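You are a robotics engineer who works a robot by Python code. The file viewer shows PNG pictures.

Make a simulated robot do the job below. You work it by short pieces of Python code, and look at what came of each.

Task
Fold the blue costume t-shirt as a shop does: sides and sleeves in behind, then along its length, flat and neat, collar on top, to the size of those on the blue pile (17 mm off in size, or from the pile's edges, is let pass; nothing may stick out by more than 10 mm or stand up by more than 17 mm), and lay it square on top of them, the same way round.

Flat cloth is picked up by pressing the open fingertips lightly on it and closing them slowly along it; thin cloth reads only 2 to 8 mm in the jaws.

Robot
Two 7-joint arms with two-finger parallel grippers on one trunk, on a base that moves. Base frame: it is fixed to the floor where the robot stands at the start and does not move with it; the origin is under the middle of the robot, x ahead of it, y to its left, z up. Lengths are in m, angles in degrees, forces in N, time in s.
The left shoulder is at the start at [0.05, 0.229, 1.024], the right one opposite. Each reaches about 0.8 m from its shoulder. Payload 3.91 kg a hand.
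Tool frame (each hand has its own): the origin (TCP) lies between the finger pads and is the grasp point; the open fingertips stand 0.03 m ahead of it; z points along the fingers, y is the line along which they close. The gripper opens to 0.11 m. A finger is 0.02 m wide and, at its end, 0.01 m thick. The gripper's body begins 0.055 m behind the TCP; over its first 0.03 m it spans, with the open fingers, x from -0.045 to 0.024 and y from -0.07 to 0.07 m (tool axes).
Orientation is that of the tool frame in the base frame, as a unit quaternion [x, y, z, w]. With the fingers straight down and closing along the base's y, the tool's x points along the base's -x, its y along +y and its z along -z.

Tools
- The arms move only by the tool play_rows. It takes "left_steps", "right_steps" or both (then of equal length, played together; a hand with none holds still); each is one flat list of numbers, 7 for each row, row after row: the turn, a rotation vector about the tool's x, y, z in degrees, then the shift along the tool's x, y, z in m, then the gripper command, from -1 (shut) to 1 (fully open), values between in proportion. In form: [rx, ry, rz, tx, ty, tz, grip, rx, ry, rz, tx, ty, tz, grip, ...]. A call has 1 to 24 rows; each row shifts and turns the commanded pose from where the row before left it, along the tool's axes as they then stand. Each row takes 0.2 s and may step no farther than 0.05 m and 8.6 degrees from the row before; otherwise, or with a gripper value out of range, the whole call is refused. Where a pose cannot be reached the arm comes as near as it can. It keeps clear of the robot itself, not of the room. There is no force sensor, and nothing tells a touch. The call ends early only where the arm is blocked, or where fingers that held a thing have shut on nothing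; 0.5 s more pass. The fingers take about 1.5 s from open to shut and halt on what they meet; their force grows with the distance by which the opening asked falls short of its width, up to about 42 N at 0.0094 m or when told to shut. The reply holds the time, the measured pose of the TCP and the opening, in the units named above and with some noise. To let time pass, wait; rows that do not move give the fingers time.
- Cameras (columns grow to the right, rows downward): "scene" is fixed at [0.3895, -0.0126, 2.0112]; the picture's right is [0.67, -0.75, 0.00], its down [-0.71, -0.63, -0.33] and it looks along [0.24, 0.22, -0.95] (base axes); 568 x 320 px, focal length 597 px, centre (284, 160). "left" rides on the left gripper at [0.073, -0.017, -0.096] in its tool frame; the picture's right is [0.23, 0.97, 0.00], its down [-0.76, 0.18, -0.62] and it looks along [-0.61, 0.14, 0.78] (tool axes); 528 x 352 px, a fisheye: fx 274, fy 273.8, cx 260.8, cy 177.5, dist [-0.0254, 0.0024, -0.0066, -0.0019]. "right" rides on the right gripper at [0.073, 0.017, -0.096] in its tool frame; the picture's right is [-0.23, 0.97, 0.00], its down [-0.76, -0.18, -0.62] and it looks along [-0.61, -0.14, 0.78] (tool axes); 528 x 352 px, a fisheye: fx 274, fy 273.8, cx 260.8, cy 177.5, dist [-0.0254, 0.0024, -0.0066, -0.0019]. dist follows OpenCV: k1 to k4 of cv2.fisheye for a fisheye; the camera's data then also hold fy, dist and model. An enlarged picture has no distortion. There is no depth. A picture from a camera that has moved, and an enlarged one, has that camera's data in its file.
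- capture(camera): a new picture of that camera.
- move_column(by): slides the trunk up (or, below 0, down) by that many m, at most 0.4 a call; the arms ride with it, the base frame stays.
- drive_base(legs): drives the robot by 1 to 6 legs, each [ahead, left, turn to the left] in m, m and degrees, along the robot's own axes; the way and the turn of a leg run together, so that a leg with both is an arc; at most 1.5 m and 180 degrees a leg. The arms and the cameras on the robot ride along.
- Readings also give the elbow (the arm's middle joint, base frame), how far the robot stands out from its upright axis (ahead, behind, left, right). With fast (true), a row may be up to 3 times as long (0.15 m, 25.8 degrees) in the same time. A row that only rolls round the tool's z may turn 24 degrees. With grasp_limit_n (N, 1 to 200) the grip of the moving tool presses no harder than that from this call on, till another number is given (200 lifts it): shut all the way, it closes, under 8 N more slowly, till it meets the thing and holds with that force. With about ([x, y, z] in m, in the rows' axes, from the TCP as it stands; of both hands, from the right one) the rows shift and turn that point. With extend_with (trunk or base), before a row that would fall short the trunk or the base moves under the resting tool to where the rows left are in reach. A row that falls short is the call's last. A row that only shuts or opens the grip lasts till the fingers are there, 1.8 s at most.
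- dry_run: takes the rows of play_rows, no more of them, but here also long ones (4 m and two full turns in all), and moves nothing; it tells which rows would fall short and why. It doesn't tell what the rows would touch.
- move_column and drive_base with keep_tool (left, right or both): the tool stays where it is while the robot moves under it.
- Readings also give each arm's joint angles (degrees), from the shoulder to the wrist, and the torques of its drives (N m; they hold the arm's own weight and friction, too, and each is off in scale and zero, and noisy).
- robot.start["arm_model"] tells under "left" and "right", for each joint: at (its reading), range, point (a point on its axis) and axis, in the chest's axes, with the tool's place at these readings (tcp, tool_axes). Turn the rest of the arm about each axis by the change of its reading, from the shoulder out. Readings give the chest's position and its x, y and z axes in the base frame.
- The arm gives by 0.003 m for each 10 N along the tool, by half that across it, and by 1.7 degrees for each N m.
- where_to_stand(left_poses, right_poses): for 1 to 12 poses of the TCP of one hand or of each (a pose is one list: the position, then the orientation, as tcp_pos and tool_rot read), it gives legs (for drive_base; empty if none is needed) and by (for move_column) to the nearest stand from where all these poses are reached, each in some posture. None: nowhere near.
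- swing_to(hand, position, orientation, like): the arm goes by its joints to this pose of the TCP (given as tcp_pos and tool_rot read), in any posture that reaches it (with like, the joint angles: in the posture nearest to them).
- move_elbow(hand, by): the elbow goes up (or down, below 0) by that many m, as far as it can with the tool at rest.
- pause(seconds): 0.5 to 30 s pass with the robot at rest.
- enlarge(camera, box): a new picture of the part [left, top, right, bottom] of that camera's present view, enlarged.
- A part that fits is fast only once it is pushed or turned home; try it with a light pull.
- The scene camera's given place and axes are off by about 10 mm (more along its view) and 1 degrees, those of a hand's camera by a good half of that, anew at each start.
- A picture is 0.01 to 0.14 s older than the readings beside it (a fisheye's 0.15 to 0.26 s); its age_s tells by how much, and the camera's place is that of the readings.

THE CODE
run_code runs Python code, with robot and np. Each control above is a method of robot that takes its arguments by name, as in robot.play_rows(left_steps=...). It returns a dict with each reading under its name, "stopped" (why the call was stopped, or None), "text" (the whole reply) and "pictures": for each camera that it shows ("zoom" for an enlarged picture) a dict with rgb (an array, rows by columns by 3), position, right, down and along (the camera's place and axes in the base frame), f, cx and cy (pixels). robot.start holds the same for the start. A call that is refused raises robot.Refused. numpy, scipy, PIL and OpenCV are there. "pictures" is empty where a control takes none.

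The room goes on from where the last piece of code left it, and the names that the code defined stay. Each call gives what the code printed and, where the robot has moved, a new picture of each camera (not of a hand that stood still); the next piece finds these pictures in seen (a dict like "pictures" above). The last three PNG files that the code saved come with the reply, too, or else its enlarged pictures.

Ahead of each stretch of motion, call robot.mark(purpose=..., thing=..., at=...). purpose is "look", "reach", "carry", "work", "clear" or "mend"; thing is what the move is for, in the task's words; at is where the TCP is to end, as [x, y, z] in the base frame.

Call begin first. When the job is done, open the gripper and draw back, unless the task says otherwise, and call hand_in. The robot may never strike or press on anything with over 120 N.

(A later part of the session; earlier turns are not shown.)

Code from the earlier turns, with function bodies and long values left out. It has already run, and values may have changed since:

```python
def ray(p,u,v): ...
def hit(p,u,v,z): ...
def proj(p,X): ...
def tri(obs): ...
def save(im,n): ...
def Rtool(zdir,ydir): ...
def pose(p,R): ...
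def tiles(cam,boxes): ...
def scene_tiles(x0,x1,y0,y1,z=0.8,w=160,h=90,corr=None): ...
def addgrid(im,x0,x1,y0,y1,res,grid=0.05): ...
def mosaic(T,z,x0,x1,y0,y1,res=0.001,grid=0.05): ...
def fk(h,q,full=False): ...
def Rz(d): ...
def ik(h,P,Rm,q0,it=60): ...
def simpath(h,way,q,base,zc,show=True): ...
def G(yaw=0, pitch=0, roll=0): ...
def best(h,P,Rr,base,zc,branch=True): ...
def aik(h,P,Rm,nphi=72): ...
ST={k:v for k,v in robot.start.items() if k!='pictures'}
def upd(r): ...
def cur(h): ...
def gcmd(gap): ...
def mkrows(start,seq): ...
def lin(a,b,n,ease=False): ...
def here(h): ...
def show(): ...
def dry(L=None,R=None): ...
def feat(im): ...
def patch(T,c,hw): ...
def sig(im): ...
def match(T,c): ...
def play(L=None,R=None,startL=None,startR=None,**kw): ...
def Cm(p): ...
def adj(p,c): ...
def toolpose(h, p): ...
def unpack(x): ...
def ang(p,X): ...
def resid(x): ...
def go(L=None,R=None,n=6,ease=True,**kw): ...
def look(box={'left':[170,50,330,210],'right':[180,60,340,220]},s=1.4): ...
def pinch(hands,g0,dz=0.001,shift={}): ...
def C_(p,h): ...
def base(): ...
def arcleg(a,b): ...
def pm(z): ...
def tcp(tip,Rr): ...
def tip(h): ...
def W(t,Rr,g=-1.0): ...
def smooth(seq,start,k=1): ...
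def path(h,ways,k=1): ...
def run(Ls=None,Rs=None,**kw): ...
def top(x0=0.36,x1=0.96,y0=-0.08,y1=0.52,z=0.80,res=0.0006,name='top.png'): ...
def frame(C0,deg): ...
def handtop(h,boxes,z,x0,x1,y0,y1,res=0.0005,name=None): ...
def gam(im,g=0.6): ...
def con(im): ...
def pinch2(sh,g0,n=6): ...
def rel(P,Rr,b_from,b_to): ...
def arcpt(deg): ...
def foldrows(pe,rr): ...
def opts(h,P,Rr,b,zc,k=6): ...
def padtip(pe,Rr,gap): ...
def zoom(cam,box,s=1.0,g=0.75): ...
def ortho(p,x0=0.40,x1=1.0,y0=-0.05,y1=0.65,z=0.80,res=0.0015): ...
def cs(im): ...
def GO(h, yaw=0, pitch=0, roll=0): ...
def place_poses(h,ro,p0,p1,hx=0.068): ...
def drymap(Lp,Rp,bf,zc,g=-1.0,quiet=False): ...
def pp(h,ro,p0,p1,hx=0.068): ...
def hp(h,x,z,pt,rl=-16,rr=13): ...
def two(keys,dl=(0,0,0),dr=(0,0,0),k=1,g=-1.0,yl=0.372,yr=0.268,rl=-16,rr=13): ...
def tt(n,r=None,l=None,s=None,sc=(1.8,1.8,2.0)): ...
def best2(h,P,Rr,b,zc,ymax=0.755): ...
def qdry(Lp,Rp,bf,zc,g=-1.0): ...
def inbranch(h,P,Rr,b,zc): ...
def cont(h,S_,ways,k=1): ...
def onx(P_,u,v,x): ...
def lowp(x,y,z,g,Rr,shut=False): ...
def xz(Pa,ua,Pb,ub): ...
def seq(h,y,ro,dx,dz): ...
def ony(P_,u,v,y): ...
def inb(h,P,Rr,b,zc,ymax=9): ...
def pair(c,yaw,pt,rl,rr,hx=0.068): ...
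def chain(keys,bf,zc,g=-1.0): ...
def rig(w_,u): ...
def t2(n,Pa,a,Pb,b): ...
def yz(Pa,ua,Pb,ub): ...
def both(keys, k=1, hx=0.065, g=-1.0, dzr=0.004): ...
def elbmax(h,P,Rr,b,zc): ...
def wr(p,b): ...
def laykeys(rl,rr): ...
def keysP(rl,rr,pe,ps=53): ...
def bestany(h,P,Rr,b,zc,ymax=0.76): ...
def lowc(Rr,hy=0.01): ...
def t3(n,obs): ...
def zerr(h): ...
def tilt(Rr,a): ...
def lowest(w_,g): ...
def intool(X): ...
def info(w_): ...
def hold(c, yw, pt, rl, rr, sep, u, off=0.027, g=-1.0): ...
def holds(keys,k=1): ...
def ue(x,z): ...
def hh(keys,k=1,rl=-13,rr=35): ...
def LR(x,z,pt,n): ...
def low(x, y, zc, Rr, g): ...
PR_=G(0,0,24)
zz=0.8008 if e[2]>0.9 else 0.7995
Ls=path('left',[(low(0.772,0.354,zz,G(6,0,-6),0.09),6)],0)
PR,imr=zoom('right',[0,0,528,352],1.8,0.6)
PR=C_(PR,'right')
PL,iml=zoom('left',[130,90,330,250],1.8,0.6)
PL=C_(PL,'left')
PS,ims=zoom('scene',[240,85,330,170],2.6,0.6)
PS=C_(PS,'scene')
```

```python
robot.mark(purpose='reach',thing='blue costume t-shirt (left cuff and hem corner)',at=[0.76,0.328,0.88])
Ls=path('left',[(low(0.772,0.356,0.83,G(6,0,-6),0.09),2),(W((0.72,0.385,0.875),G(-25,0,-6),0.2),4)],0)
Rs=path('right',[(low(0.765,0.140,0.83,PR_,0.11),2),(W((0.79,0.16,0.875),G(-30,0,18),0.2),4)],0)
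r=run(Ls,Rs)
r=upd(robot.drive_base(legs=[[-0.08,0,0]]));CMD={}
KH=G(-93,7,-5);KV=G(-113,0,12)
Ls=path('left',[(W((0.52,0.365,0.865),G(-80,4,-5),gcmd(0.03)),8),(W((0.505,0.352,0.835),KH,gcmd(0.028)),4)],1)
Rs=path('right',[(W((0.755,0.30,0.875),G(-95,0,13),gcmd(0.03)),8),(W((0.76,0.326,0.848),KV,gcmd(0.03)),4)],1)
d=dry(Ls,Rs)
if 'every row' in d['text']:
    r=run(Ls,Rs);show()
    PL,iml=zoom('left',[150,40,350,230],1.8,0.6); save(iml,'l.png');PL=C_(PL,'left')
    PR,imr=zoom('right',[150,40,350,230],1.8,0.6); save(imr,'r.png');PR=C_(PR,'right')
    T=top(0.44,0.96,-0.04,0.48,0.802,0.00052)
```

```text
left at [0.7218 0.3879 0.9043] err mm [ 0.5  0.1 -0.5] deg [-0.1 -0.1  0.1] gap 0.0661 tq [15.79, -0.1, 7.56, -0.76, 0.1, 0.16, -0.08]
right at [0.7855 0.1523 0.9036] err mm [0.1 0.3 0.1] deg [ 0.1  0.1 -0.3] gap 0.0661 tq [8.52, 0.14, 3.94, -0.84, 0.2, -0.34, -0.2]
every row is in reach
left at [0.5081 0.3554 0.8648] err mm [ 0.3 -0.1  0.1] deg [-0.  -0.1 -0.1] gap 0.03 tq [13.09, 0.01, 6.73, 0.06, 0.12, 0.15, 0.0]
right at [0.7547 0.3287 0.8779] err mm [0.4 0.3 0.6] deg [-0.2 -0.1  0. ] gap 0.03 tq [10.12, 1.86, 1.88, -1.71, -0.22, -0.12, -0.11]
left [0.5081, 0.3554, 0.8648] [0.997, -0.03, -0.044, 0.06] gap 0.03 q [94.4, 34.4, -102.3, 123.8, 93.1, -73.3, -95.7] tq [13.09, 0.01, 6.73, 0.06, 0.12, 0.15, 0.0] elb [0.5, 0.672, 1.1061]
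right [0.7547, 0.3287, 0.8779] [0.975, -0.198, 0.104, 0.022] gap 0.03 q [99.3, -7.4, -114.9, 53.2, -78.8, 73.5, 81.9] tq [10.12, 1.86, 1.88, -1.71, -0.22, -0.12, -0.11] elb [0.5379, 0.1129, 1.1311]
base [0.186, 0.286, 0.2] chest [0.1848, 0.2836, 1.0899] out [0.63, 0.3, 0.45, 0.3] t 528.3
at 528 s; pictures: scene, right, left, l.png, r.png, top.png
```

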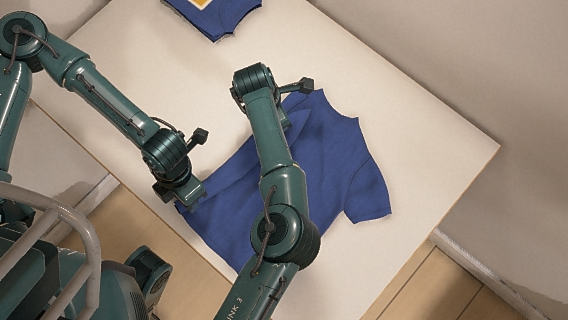

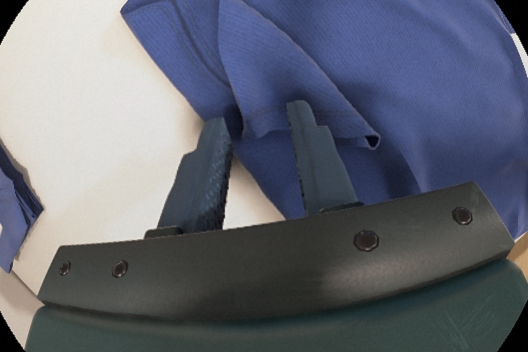

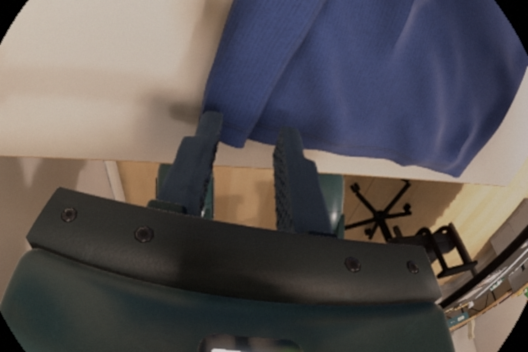

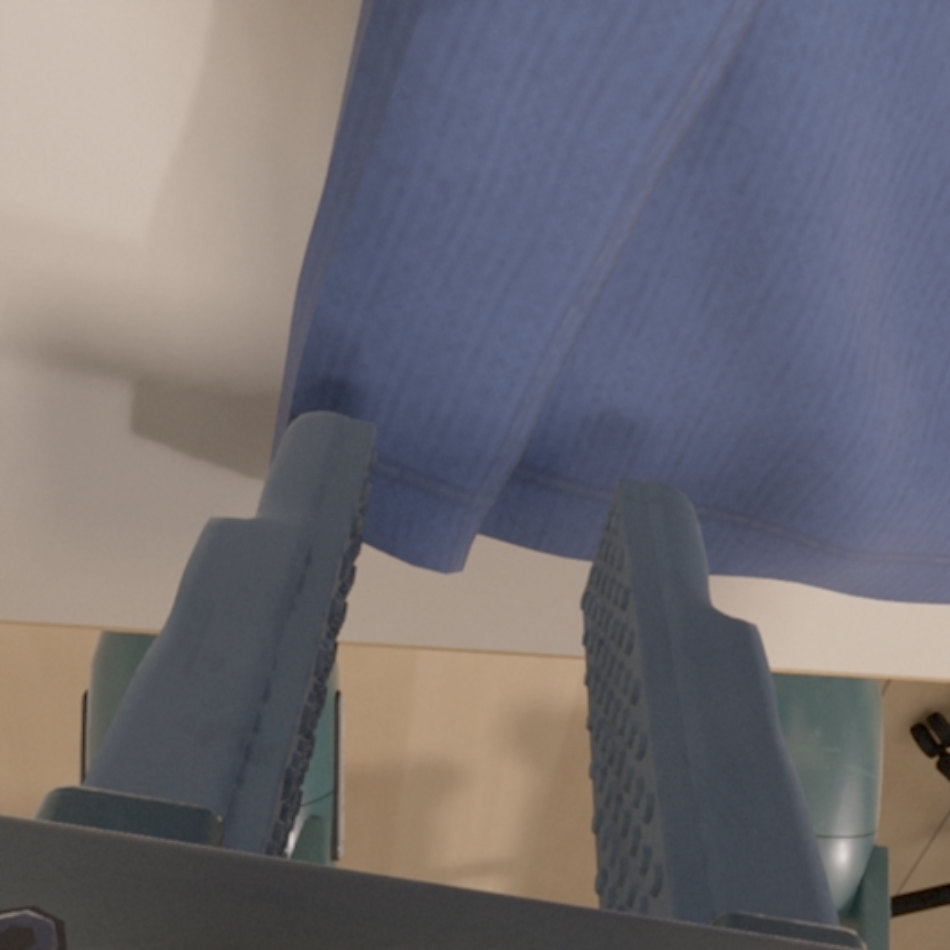

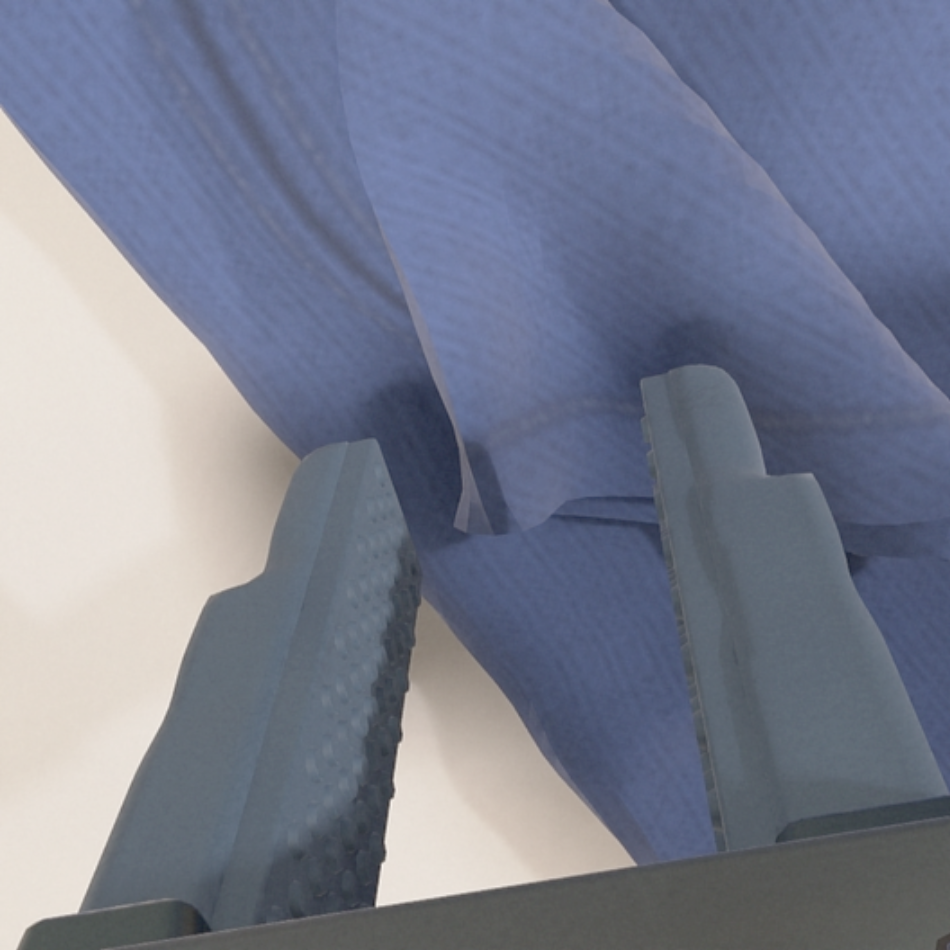

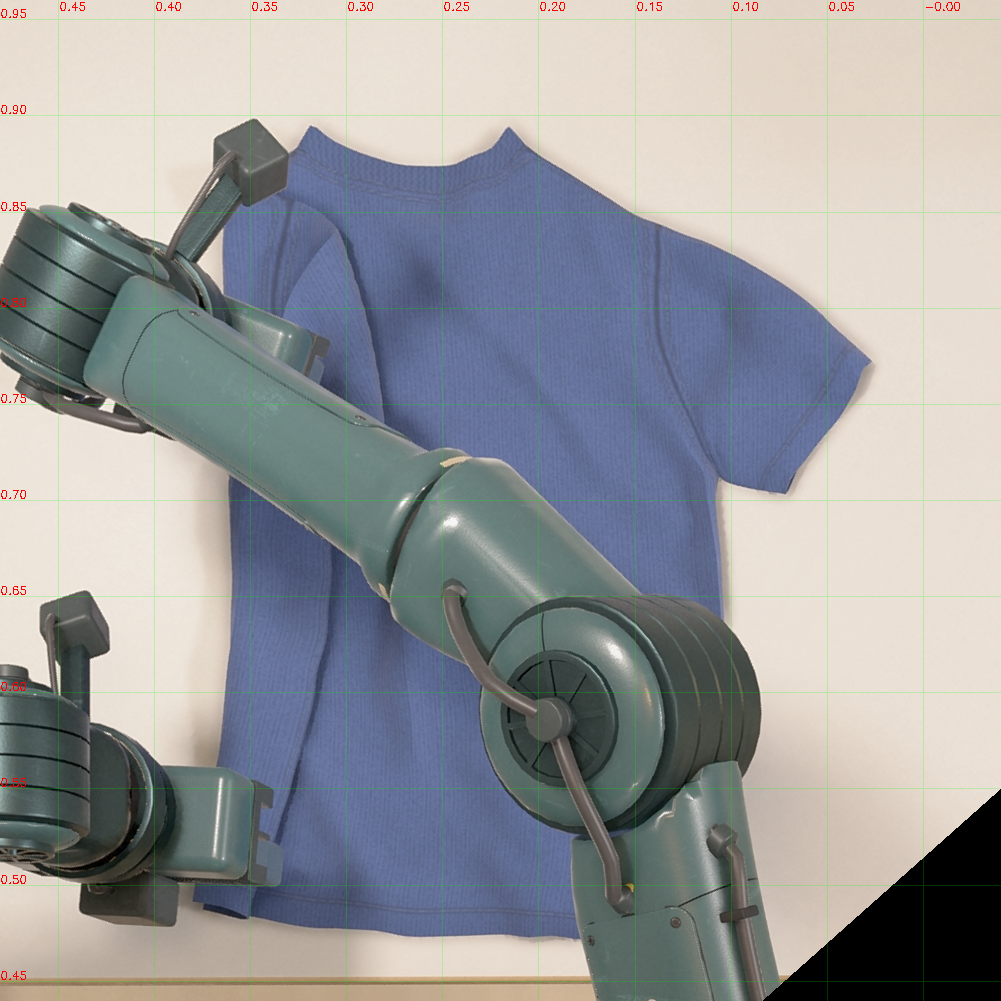

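```python
PS2,ims=zoom('scene',[165,190,215,235],2.6,0.6);PS2=C_(PS2,'scene');save(ims,'s2.png')
t3('cuff corner',[(PR,(455,525),1.8),(PS,(598,373),2.6)])
t3('cuff stitch',[(PR,(462,450),1.8),(PS,(660,347),2.6)])
t3('cuff fold',[(PR,(600,402),1.8),(PS,(700,480),2.6)])
for z in (0.80,0.806,0.812): print(z,hit(PL,462/1.8,572/1.8,z).round(4),hit(PL,497/1.8,500/1.8,z).round(4),hit(PL,555/1.8,385/1.8,z).round(4),hit(PL,478/1.8,535/1.8,z).round(4))
```

```text
cuff corner [0.7532 0.3452 0.815 ] [array([ 1.1, -0.8]), array([-0.5, -0.5])]
cuff stitch [0.7634 0.3353 0.826 ] [array([-0.7,  0.7]), array([0.3, 0.2])]
cuff fold [0.7535 0.3173 0.7988] [array([ 3.4, -4.6]), array([-2.5, -1.2])]
0.8 [0.4679 0.3477 0.8   ] [0.4838 0.3438 0.8   ] [0.5061 0.338  0.8   ] [0.4762 0.346  0.8   ]
0.806 [0.4726 0.3486 0.806 ] [0.4879 0.3449 0.806 ] [0.5093 0.3393 0.806 ] [0.4806 0.347  0.806 ]
0.812 [0.4773 0.3496 0.812 ] [0.492 0.346 0.812] [0.5125 0.3406 0.812 ] [0.485 0.348 0.812]
at 528 s; pictures: s2.png
```

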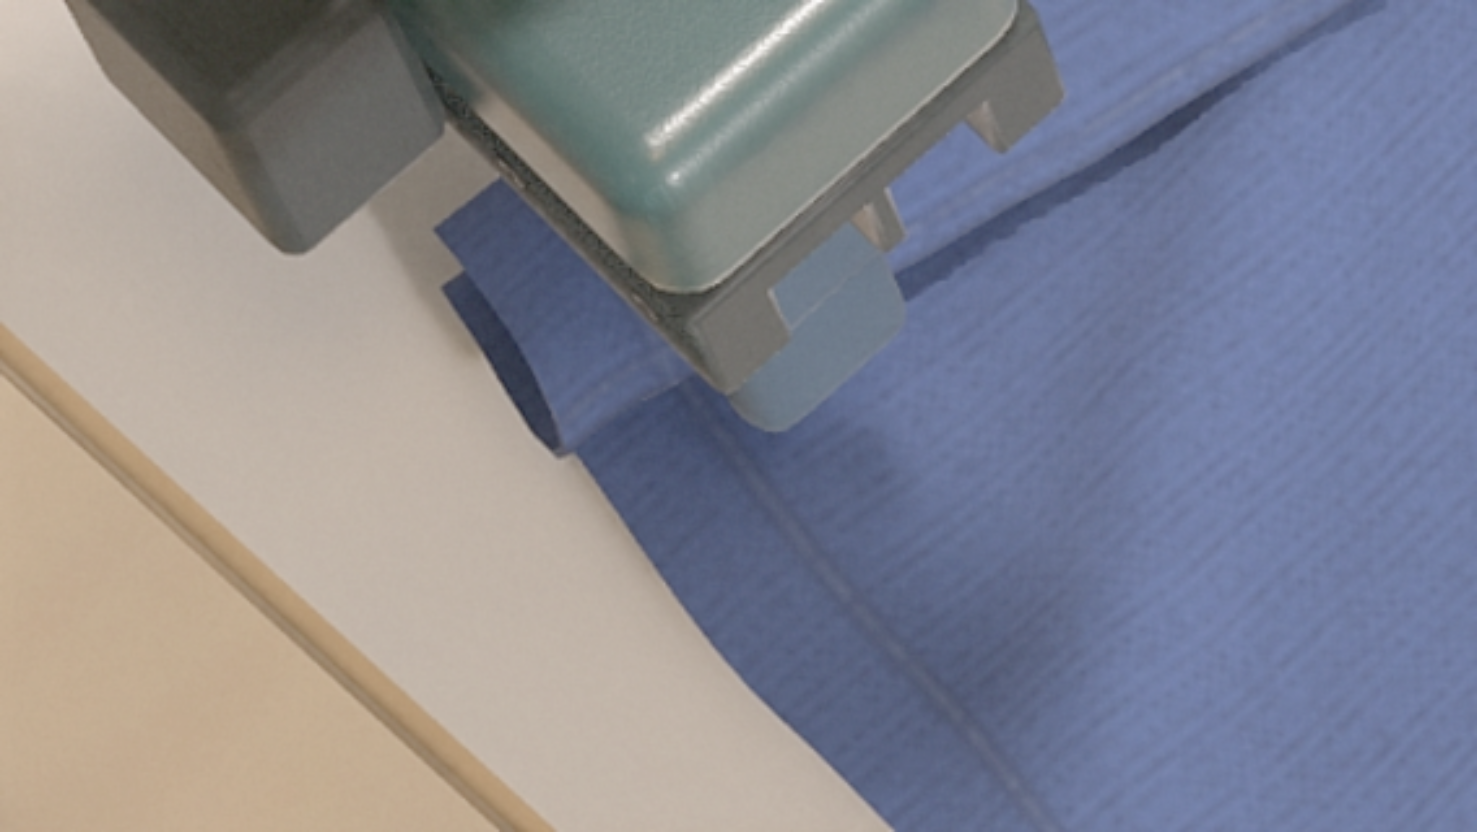

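```python
t3('flap corner',[(PL,(462,572),1.8),(PS2,(560,456),2.6)])
t3('flap stitch',[(PL,(497,503),1.8),(PS2,(668,388),2.6)])
t3('main hem',[(PL,(600,562),1.8),(PS2,(700,635),2.6)])
t3('main stitch',[(PL,(610,497),1.8),(PS2,(815,560),2.6)])
print(hit(PS2,436/2.6,230/2.6,0.818),hit(PS2,442/2.6,288/2.6,0.798))
for sy in (-1,1):
    p,Rr=cur('left');X=p+Rr.apply([0.01,0.015*sy,0.03]);print(X.round(4),(proj(PL,X)*1.8).round(),(proj(PS2,X)*2.6).round())
```

```text
flap corner [0.4809 0.3487 0.8152] [array([ 5.1, -2.4]), array([-5.7, -1.6])]
flap stitch [0.4942 0.3452 0.8147] [array([ 4.7, -2.5]), array([-5.2, -1.1])]
main hem [0.4776 0.3247 0.806 ] [array([ 2.2, -1.2]), array([-2.8, -0.4])]
main stitch [0.4909 0.3236 0.8036] [array([ 8.6, -5.2]), array([-10.5,  -1.1])]
[0.49046605 0.37467677 0.818     ] [0.48764959 0.37584694 0.798     ]
[0.5161 0.3661 0.8325] [378. 421.] [634.  76.]
[0.5145 0.3364 0.8361] [611. 470.] [813. 253.]
at 528 s; pictures: none, as the robot has not moved
```

```python
KH=G(-97,-12,-5);KV=G(-113,8,12)
Ls=path('left',[(lowp(0.499,0.336,0.822,0.027,KH),3),(lowp(0.499,0.336,0.8062,0.027,KH),3)],0)
Rs=path('right',[(lowp(0.769,0.344,0.832,0.028,KV),3),(lowp(0.769,0.344,0.8135,0.028,KV),3)],0)
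r=run(Ls,Rs);print(zerr('left'),zerr('right'))
look({'left':[170,60,330,220],'right':[170,40,340,210]},1.4)
```

```text
left at [0.5025 0.3424 0.838 ] err mm [ 0.1 -0.2 -0.2] deg [ 0.   0.1 -0.1] gap 0.0274 tq [14.15, 0.59, 6.66, -0.01, 0.09, -0.19, 0.03]
right at [0.7597 0.3373 0.8446] err mm [ 0.3 -0.1  0.1] deg [ 0.1 -0.1 -0. ] gap 0.027 tq [10.52, 0.35, 0.68, -1.59, -0.22, -0.03, -0.2]
[ 0.1 -0.2 -0.2] [ 0.3 -0.1  0.1]
at 530 s; pictures: scene, right, left, look.png
```

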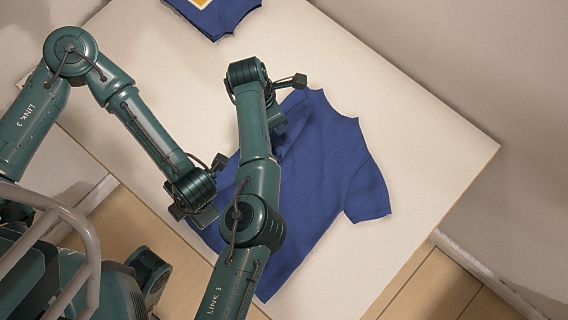

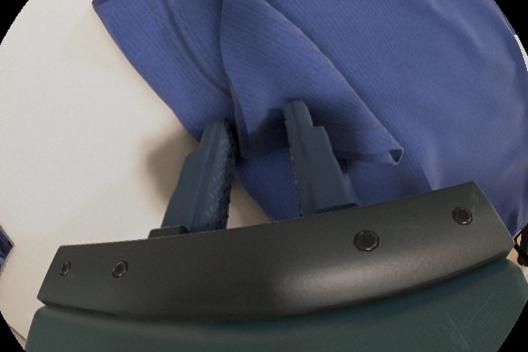

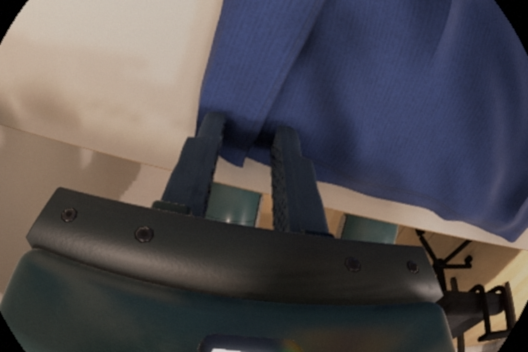

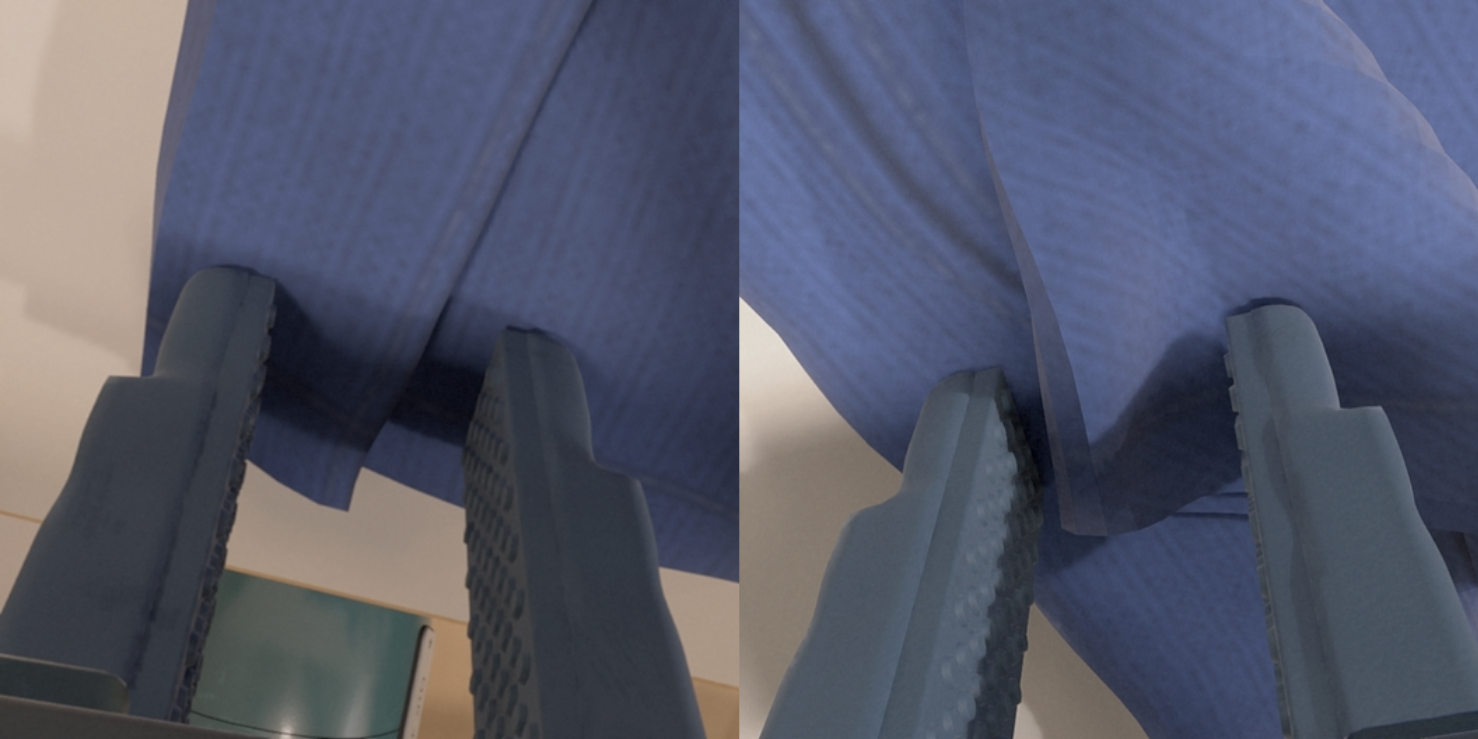

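```python
KH2=G(-97,-20,-5)
Ls=path('left',[(lowp(0.500,0.345,0.8068,0.016,G(-97,-16,-5)),3),(lowp(0.501,0.351,0.8078,0.010,KH2),2),(lowp(0.5015,0.355,0.8088,0.003,KH2,True),2)],0)
Rs=path('right',[(lowp(0.7675,0.340,0.8138,0.018,KV),3),(lowp(0.7665,0.338,0.814,0.011,KV),2),(lowp(0.766,0.336,0.8143,0.004,KV,True),2)],0)
r=run(Ls,Rs);print(ST['left_finger_gap'],ST['right_finger_gap'])
robot.mark(purpose='work',thing='blue costume t-shirt (fold the left side and sleeve in)',at=[0.77,0.29,0.89])
Ls=path('left',[(W((0.499,0.347,0.835),G(-95,-18,-5)),4)],0)
Rs=path('right',[(W((0.764,0.318,0.845),G(-110,0,12)),2),(W((0.767,0.292,0.862),G(-105,-8,12)),2)],0)
r=run(Ls,Rs);print(ST['left_finger_gap'],ST['right_finger_gap'])
look({'left':[120,20,380,230],'right':[120,0,400,220]},1.4)
T=top(0.44,0.96,-0.04,0.48,0.802,0.00052)
```

```text
left at [0.5033 0.3457 0.8372] err mm [ 0.3 -0.2 -0.2] deg [ 0.  -0.2 -0.1] gap 0.0019 tq [14.09, 1.01, 6.5, -0.01, 0.12, -0.45, -0.02]
right at [0.7618 0.3404 0.8437] err mm [0.7 0.  0.1] deg [ 0.2 -0.1 -0. ] gap 0.0023 tq [9.53, -0.61, 0.96, -2.13, -0.17, 0.06, -0.25]
0.0019 0.0023
left at [0.5012 0.3376 0.8633] err mm [ 0.4  0.  -0.1] deg [ 0.3  0.  -0.3] gap 0.0019 tq [13.61, 0.69, 6.36, -0.44, 0.15, -0.42, -0.02]
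right at [0.7603 0.2902 0.8916] err mm [0.4 0.5 0.5] deg [-0.1 -0.2  0.1] gap 0.0023 tq [9.67, 1.54, 3.2, -2.13, -0.03, -0.07, -0.33]
0.0019 0.0023
at 534 s; pictures: scene, right, left, look.png, top.png
```

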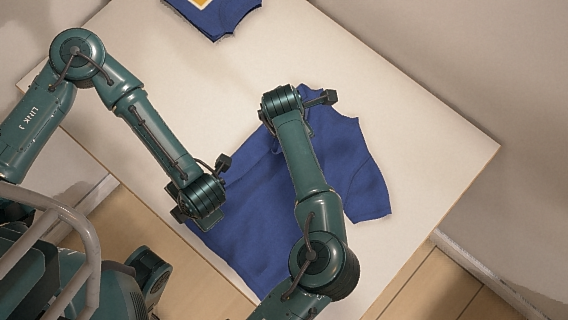

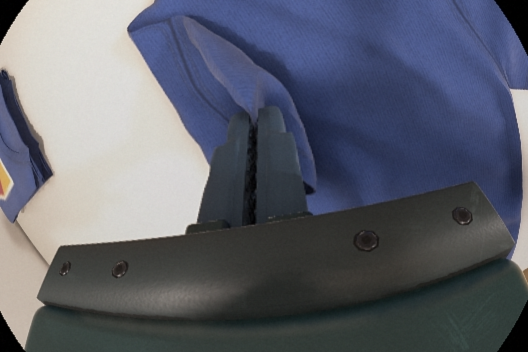

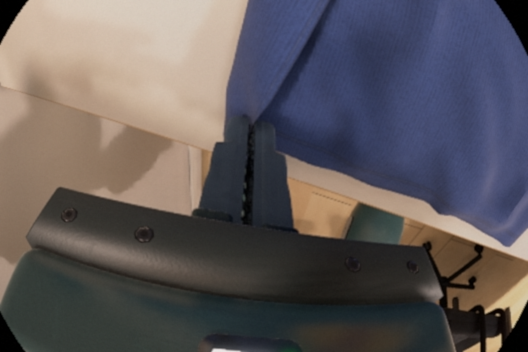

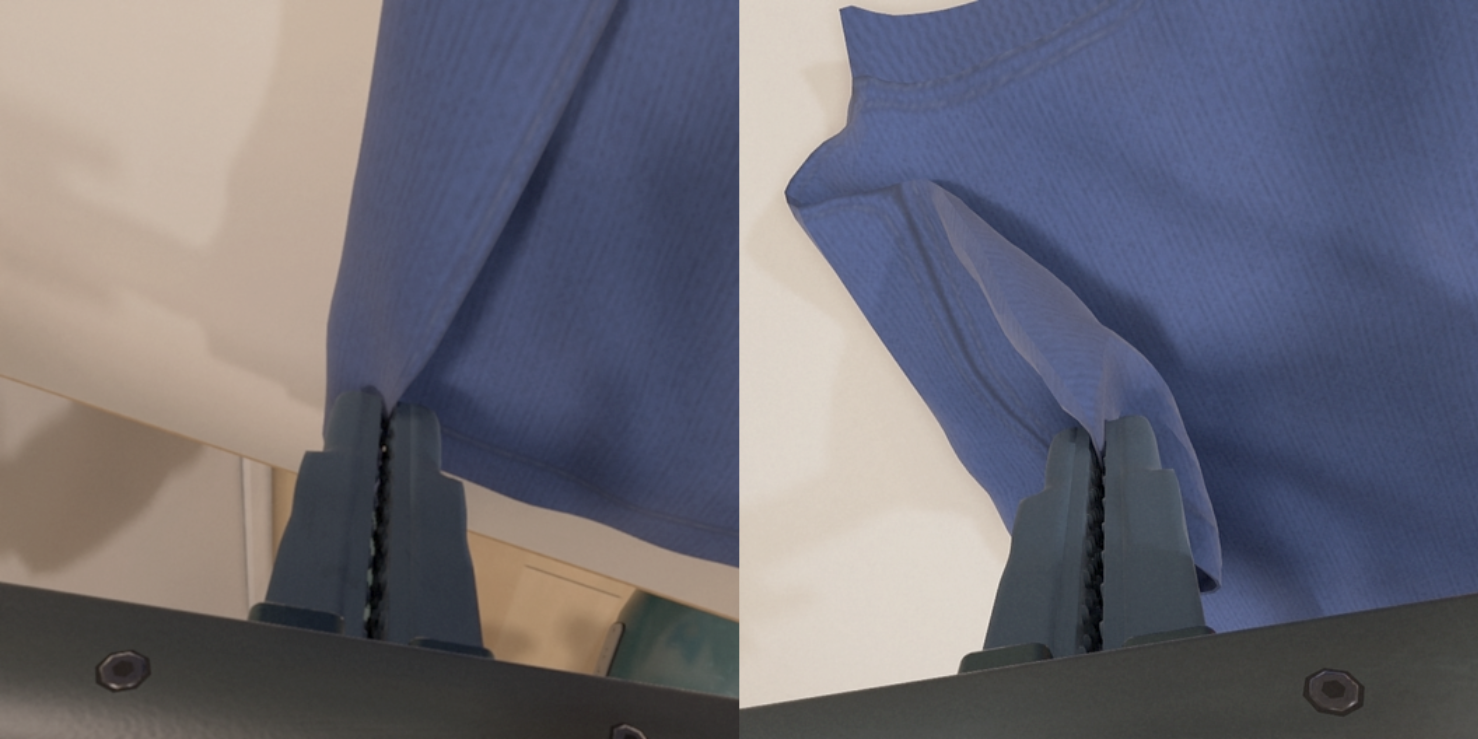

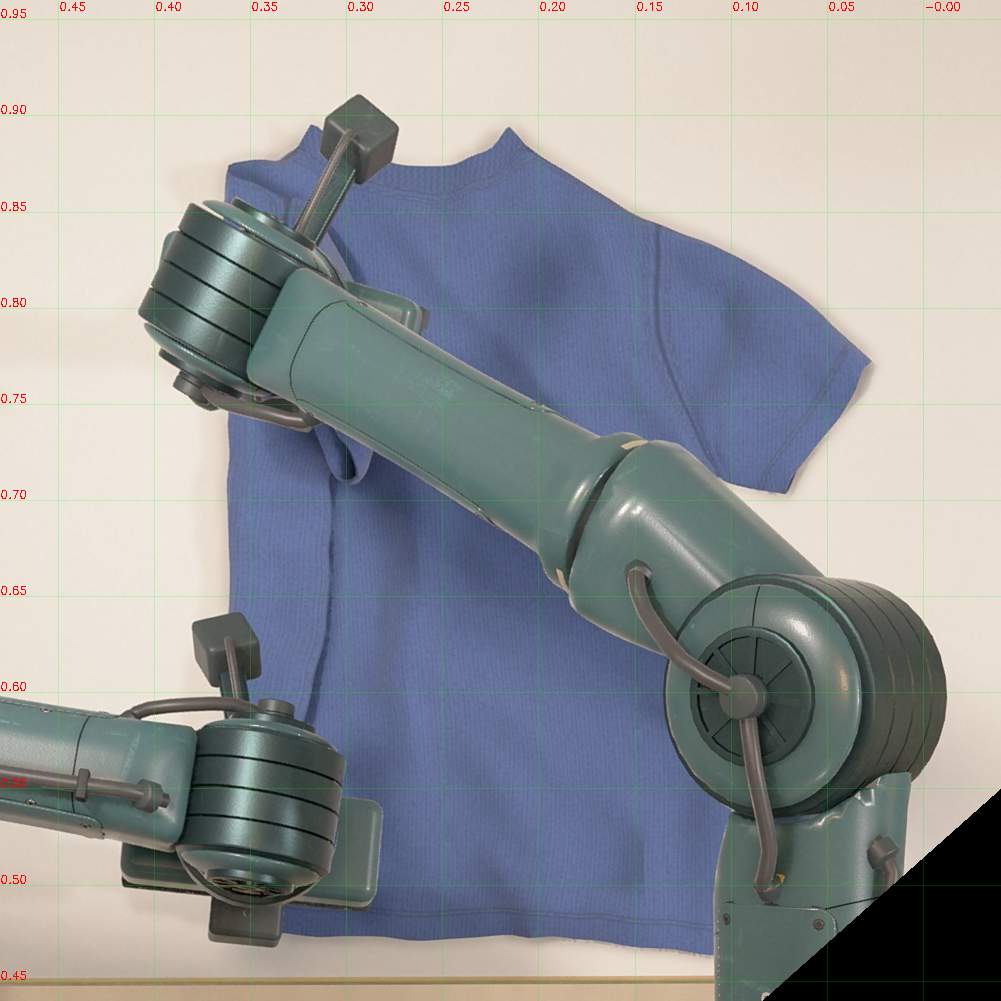

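```python
Ls=path('left',[(W((0.498,0.346,0.853),G(-93,-18,-5)),2),(W((0.497,0.328,0.842),G(-91,-26,-5)),2),(W((0.496,0.317,0.822),G(-90,-32,-5)),2),(W((0.496,0.315,0.811),G(-90,-35,-5)),2)],1)
Rs=path('right',[(W((0.772,0.268,0.858),G(-95,-18,10)),2),(W((0.779,0.25,0.84),G(-85,-27,8)),2),(W((0.783,0.243,0.825),G(-78,-33,6)),2),(W((0.784,0.243,0.817),G(-74,-36,5)),2)],1)
d=dry(Ls,Rs)
if 'every row' in d['text']:
    r=run(Ls,Rs);print(ST['left_finger_gap'],ST['right_finger_gap'])
    look({'left':[60,0,380,230],'right':[60,0,400,220]},1.4)
    T=top(0.44,0.96,-0.04,0.48,0.802,0.00052)
```

```text
every row is in reach
left at [0.4996 0.2984 0.835 ] err mm [ 1.   0.5 -0.5] deg [-0.2 -0.1 -0. ] gap 0.0019 tq [14.81, 0.93, 6.66, -0.06, 0.18, -0.68, -0.01]
right at [0.7865 0.2259 0.8417] err mm [0.2 0.5 0.5] deg [-0.1  0.2  0.1] gap 0.0023 tq [10.84, -0.33, 2.64, 0.2, 0.73, -0.17, -0.18]
0.0019 0.0023
at 536 s; pictures: scene, right, left, look.png, top.png
```

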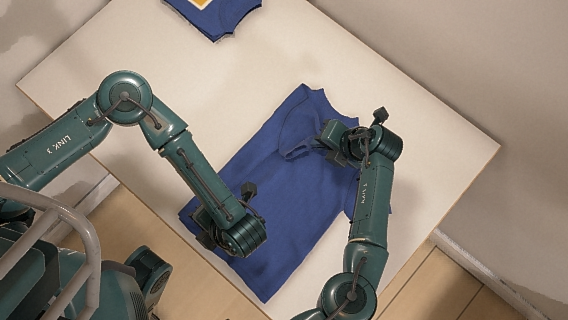

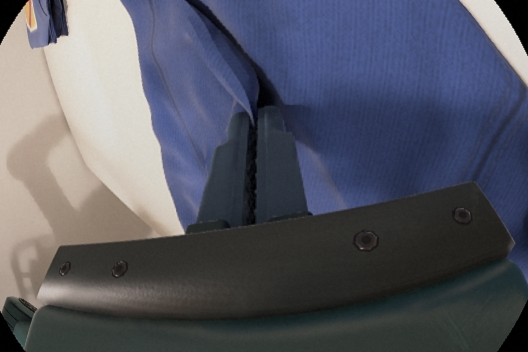

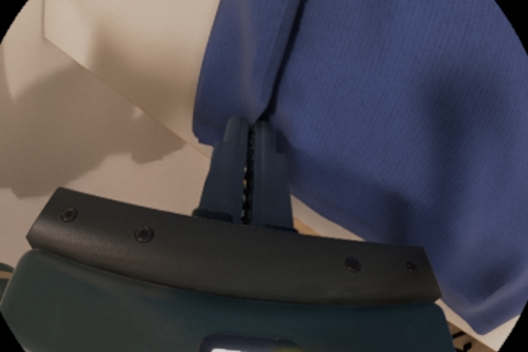

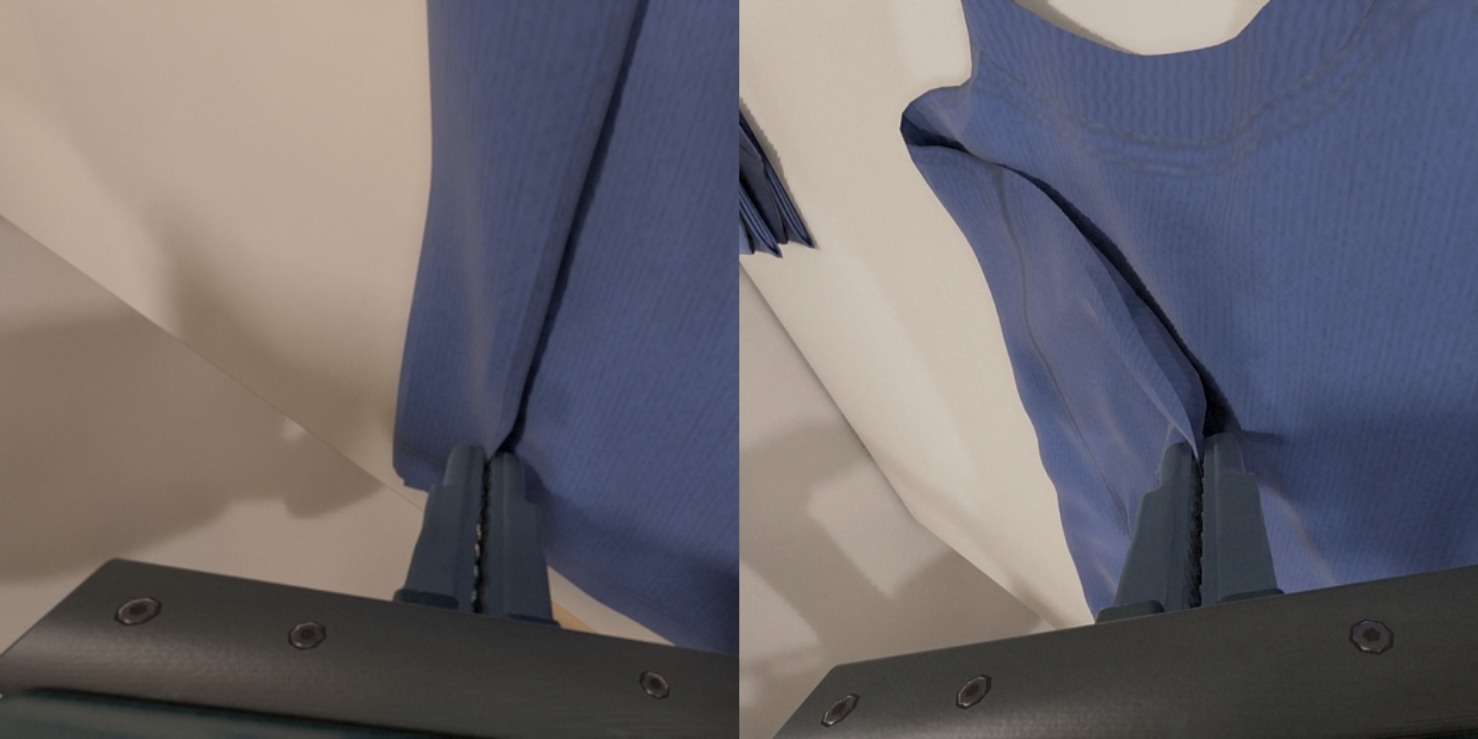

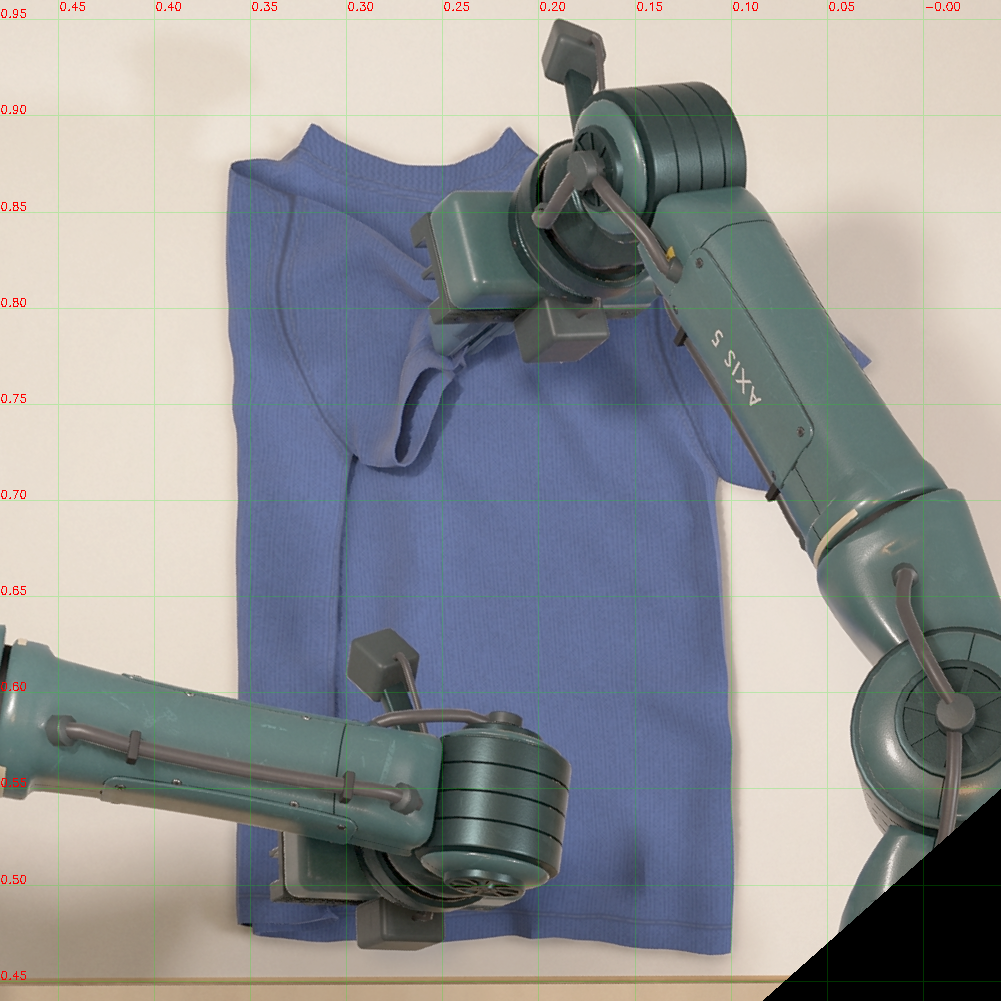

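```python
robot.mark(purpose='clear',thing='blue costume t-shirt',at=[0.78,0.16,0.89])
KL_=G(-90,-35,-5);KR_=G(-74,-36,5)
Ls=path('left',[(lowp(0.496,0.313,0.8105,0.018,KL_),2),(lowp(0.496,0.292,0.8115,0.020,KL_),2),(lowp(0.496,0.275,0.83,0.025,G(-90,-28,-5)),2),(W((0.495,0.20,0.865),G(-90,-8,-5),gcmd(0.035)),4)],0)
Rs=path('right',[(lowp(0.7845,0.241,0.8165,0.018,KR_),2),(lowp(0.789,0.22,0.8165,0.020,KR_),2),(lowp(0.792,0.203,0.835,0.025,G(-76,-29,5)),2),(W((0.77,0.12,0.875),G(-88,-8,5),gcmd(0.035)),4)],0)
d=dry(Ls,Rs)
if 'every row' in d['text']:
    r=run(Ls,Rs)
    T=top(0.44,0.96,-0.04,0.48,0.802,0.00052)
    PR,imr=zoom('right',[0,0,528,352],1.8,0.6); save(imr,'r.png');PR=C_(PR,'right')
    PL,iml=zoom('left',[0,0,528,352],1.8,0.6); save(iml,'l.png');PL=C_(PL,'left')
```

```text
every row is in reach
left at [0.4983 0.1953 0.8944] err mm [ 0.7 -0.5 -0.2] deg [-0.1  0.1 -0.1] gap 0.0357 tq [14.64, 1.62, 7.19, -0.33, 0.14, -0.15, -0.01]
right at [0.7684 0.1166 0.9052] err mm [0.9 0.8 0.6] deg [-0.3 -0.2  0. ] gap 0.0357 tq [9.79, -0.36, 3.67, -1.1, 0.2, -0.08, -0.28]
at 539 s; pictures: scene, right, left, top.png, r.png, l.png
```

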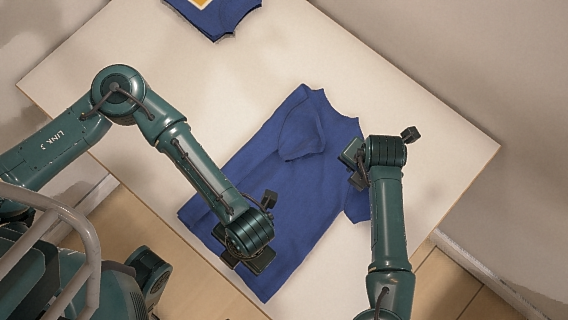

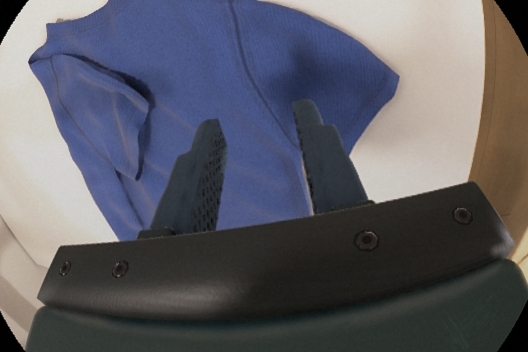

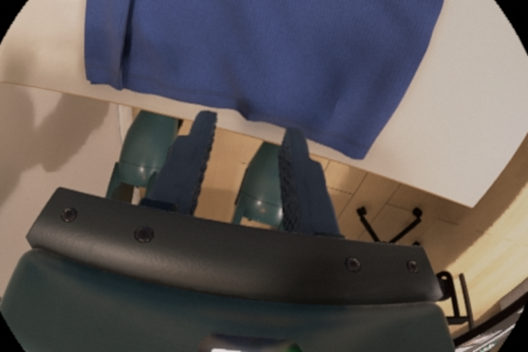

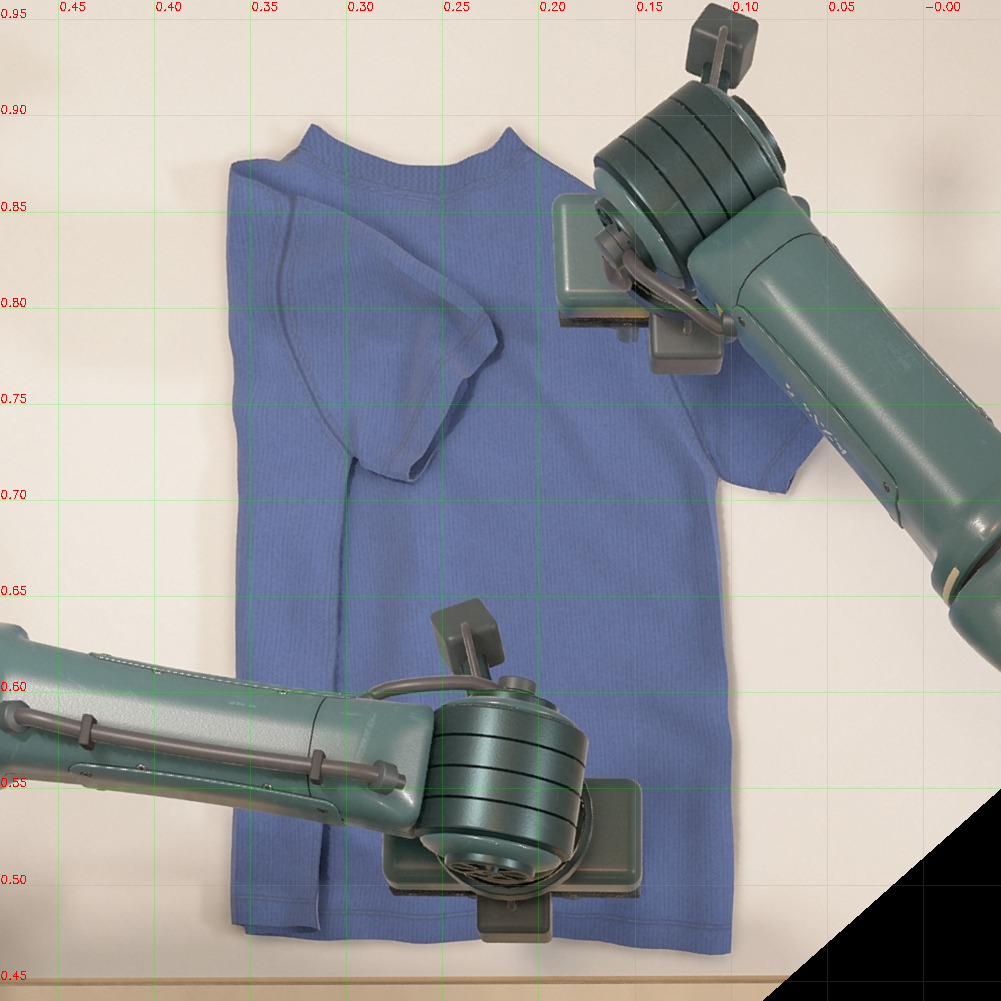

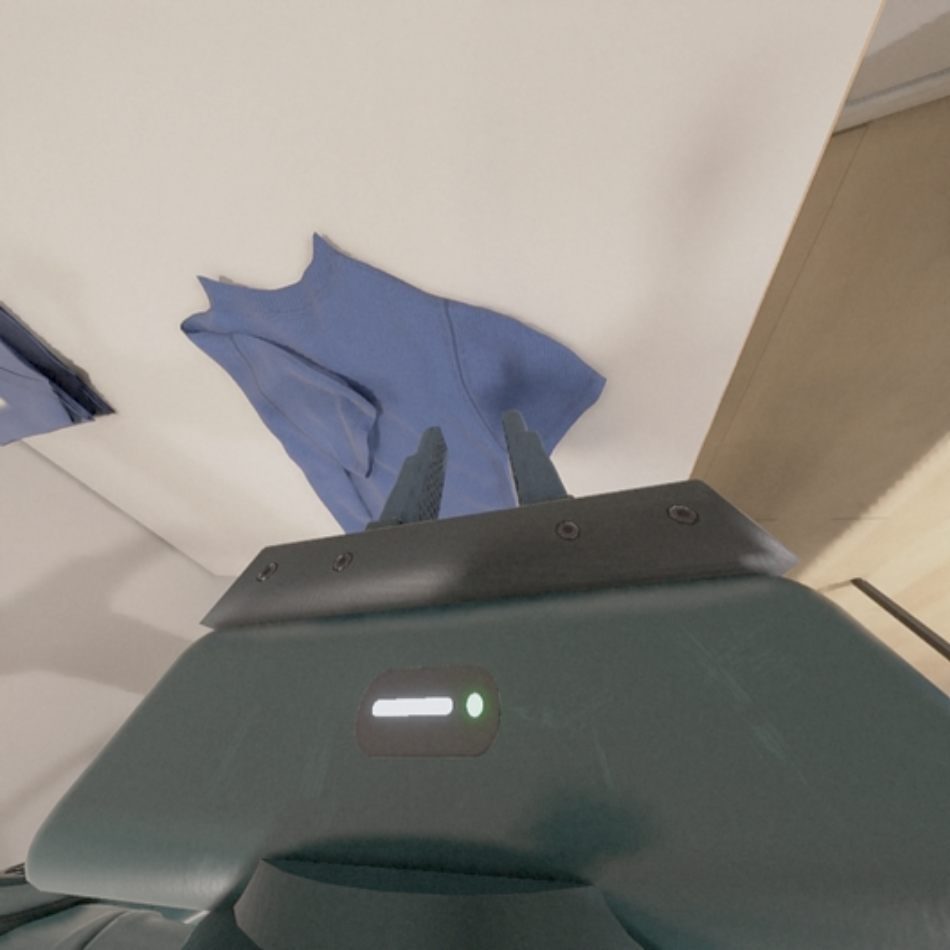

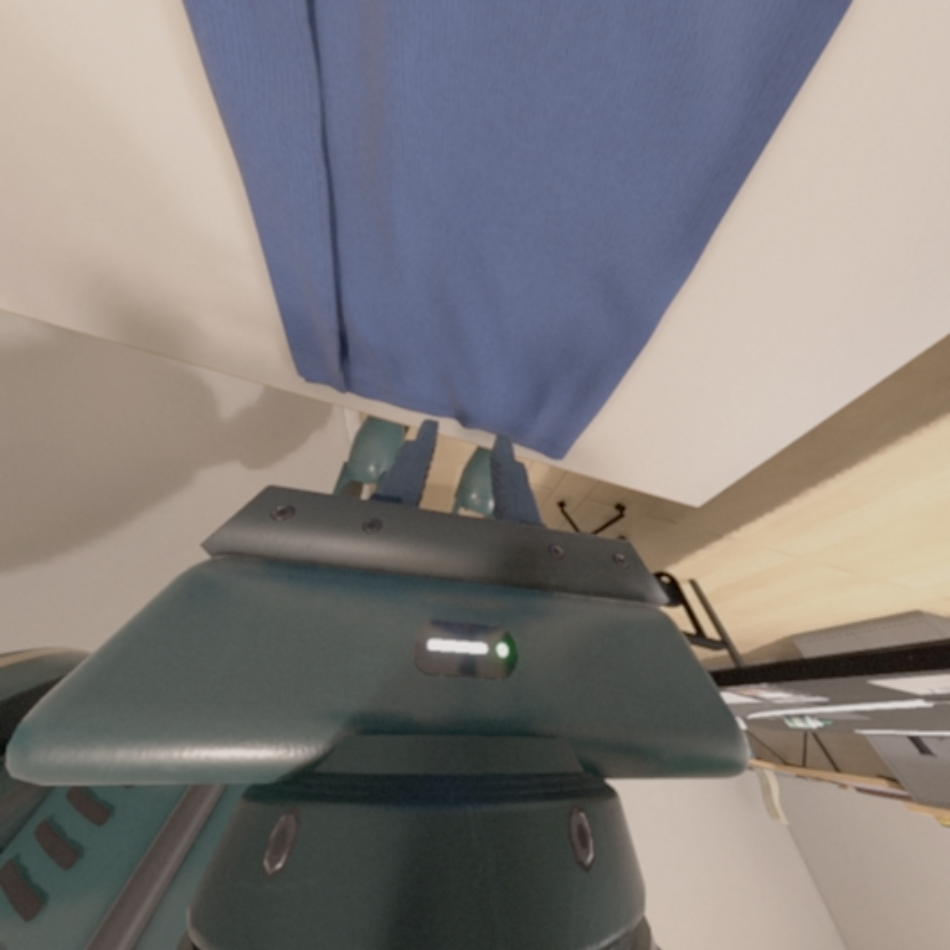

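```python
robot.mark(purpose='reach',thing='blue costume t-shirt (right cuff and hem corner)',at=[0.757,0.05,0.832])
KA=G(-90,-4,0);KB=G(-120,-4,0)
Ls=path('left',[(lowp(0.487,0.098,0.835,0.028,KA),5),(lowp(0.487,0.096,0.808,0.028,KA),2),(lowp(0.487,0.096,0.7975,0.028,KA),2)],1)
Rs=path('right',[(lowp(0.751,0.040,0.84,0.028,KB),5),(lowp(0.750,0.038,0.812,0.028,KB),2),(lowp(0.750,0.038,0.8012,0.028,KB),2)],1)
d=dry(Ls,Rs)
if 'every row' in d['text']:
    r=run(Ls,Rs);print(zerr('left'),zerr('right'))
    look({'left':[160,60,330,220],'right':[170,40,340,210]},1.4)
```

```text
every row is in reach
left at [0.4877 0.1083 0.8302] err mm [0.7 0.4 1.8] deg [ 0.  -0.1 -0.1] gap 0.0289 tq [10.89, 0.66, 5.28, -0.09, 0.07, 0.34, -0.02]
right at [0.7566 0.049  0.8338] err mm [0.7 0.7 1.7] deg [-0.1 -0.1  0.1] gap 0.0277 tq [9.16, 0.1, 2.95, -0.99, 0.11, -0.16, -0.23]
[0.7 0.4 1.8] [0.7 0.7 1.7]
at 541 s; pictures: scene, right, left, look.png
```

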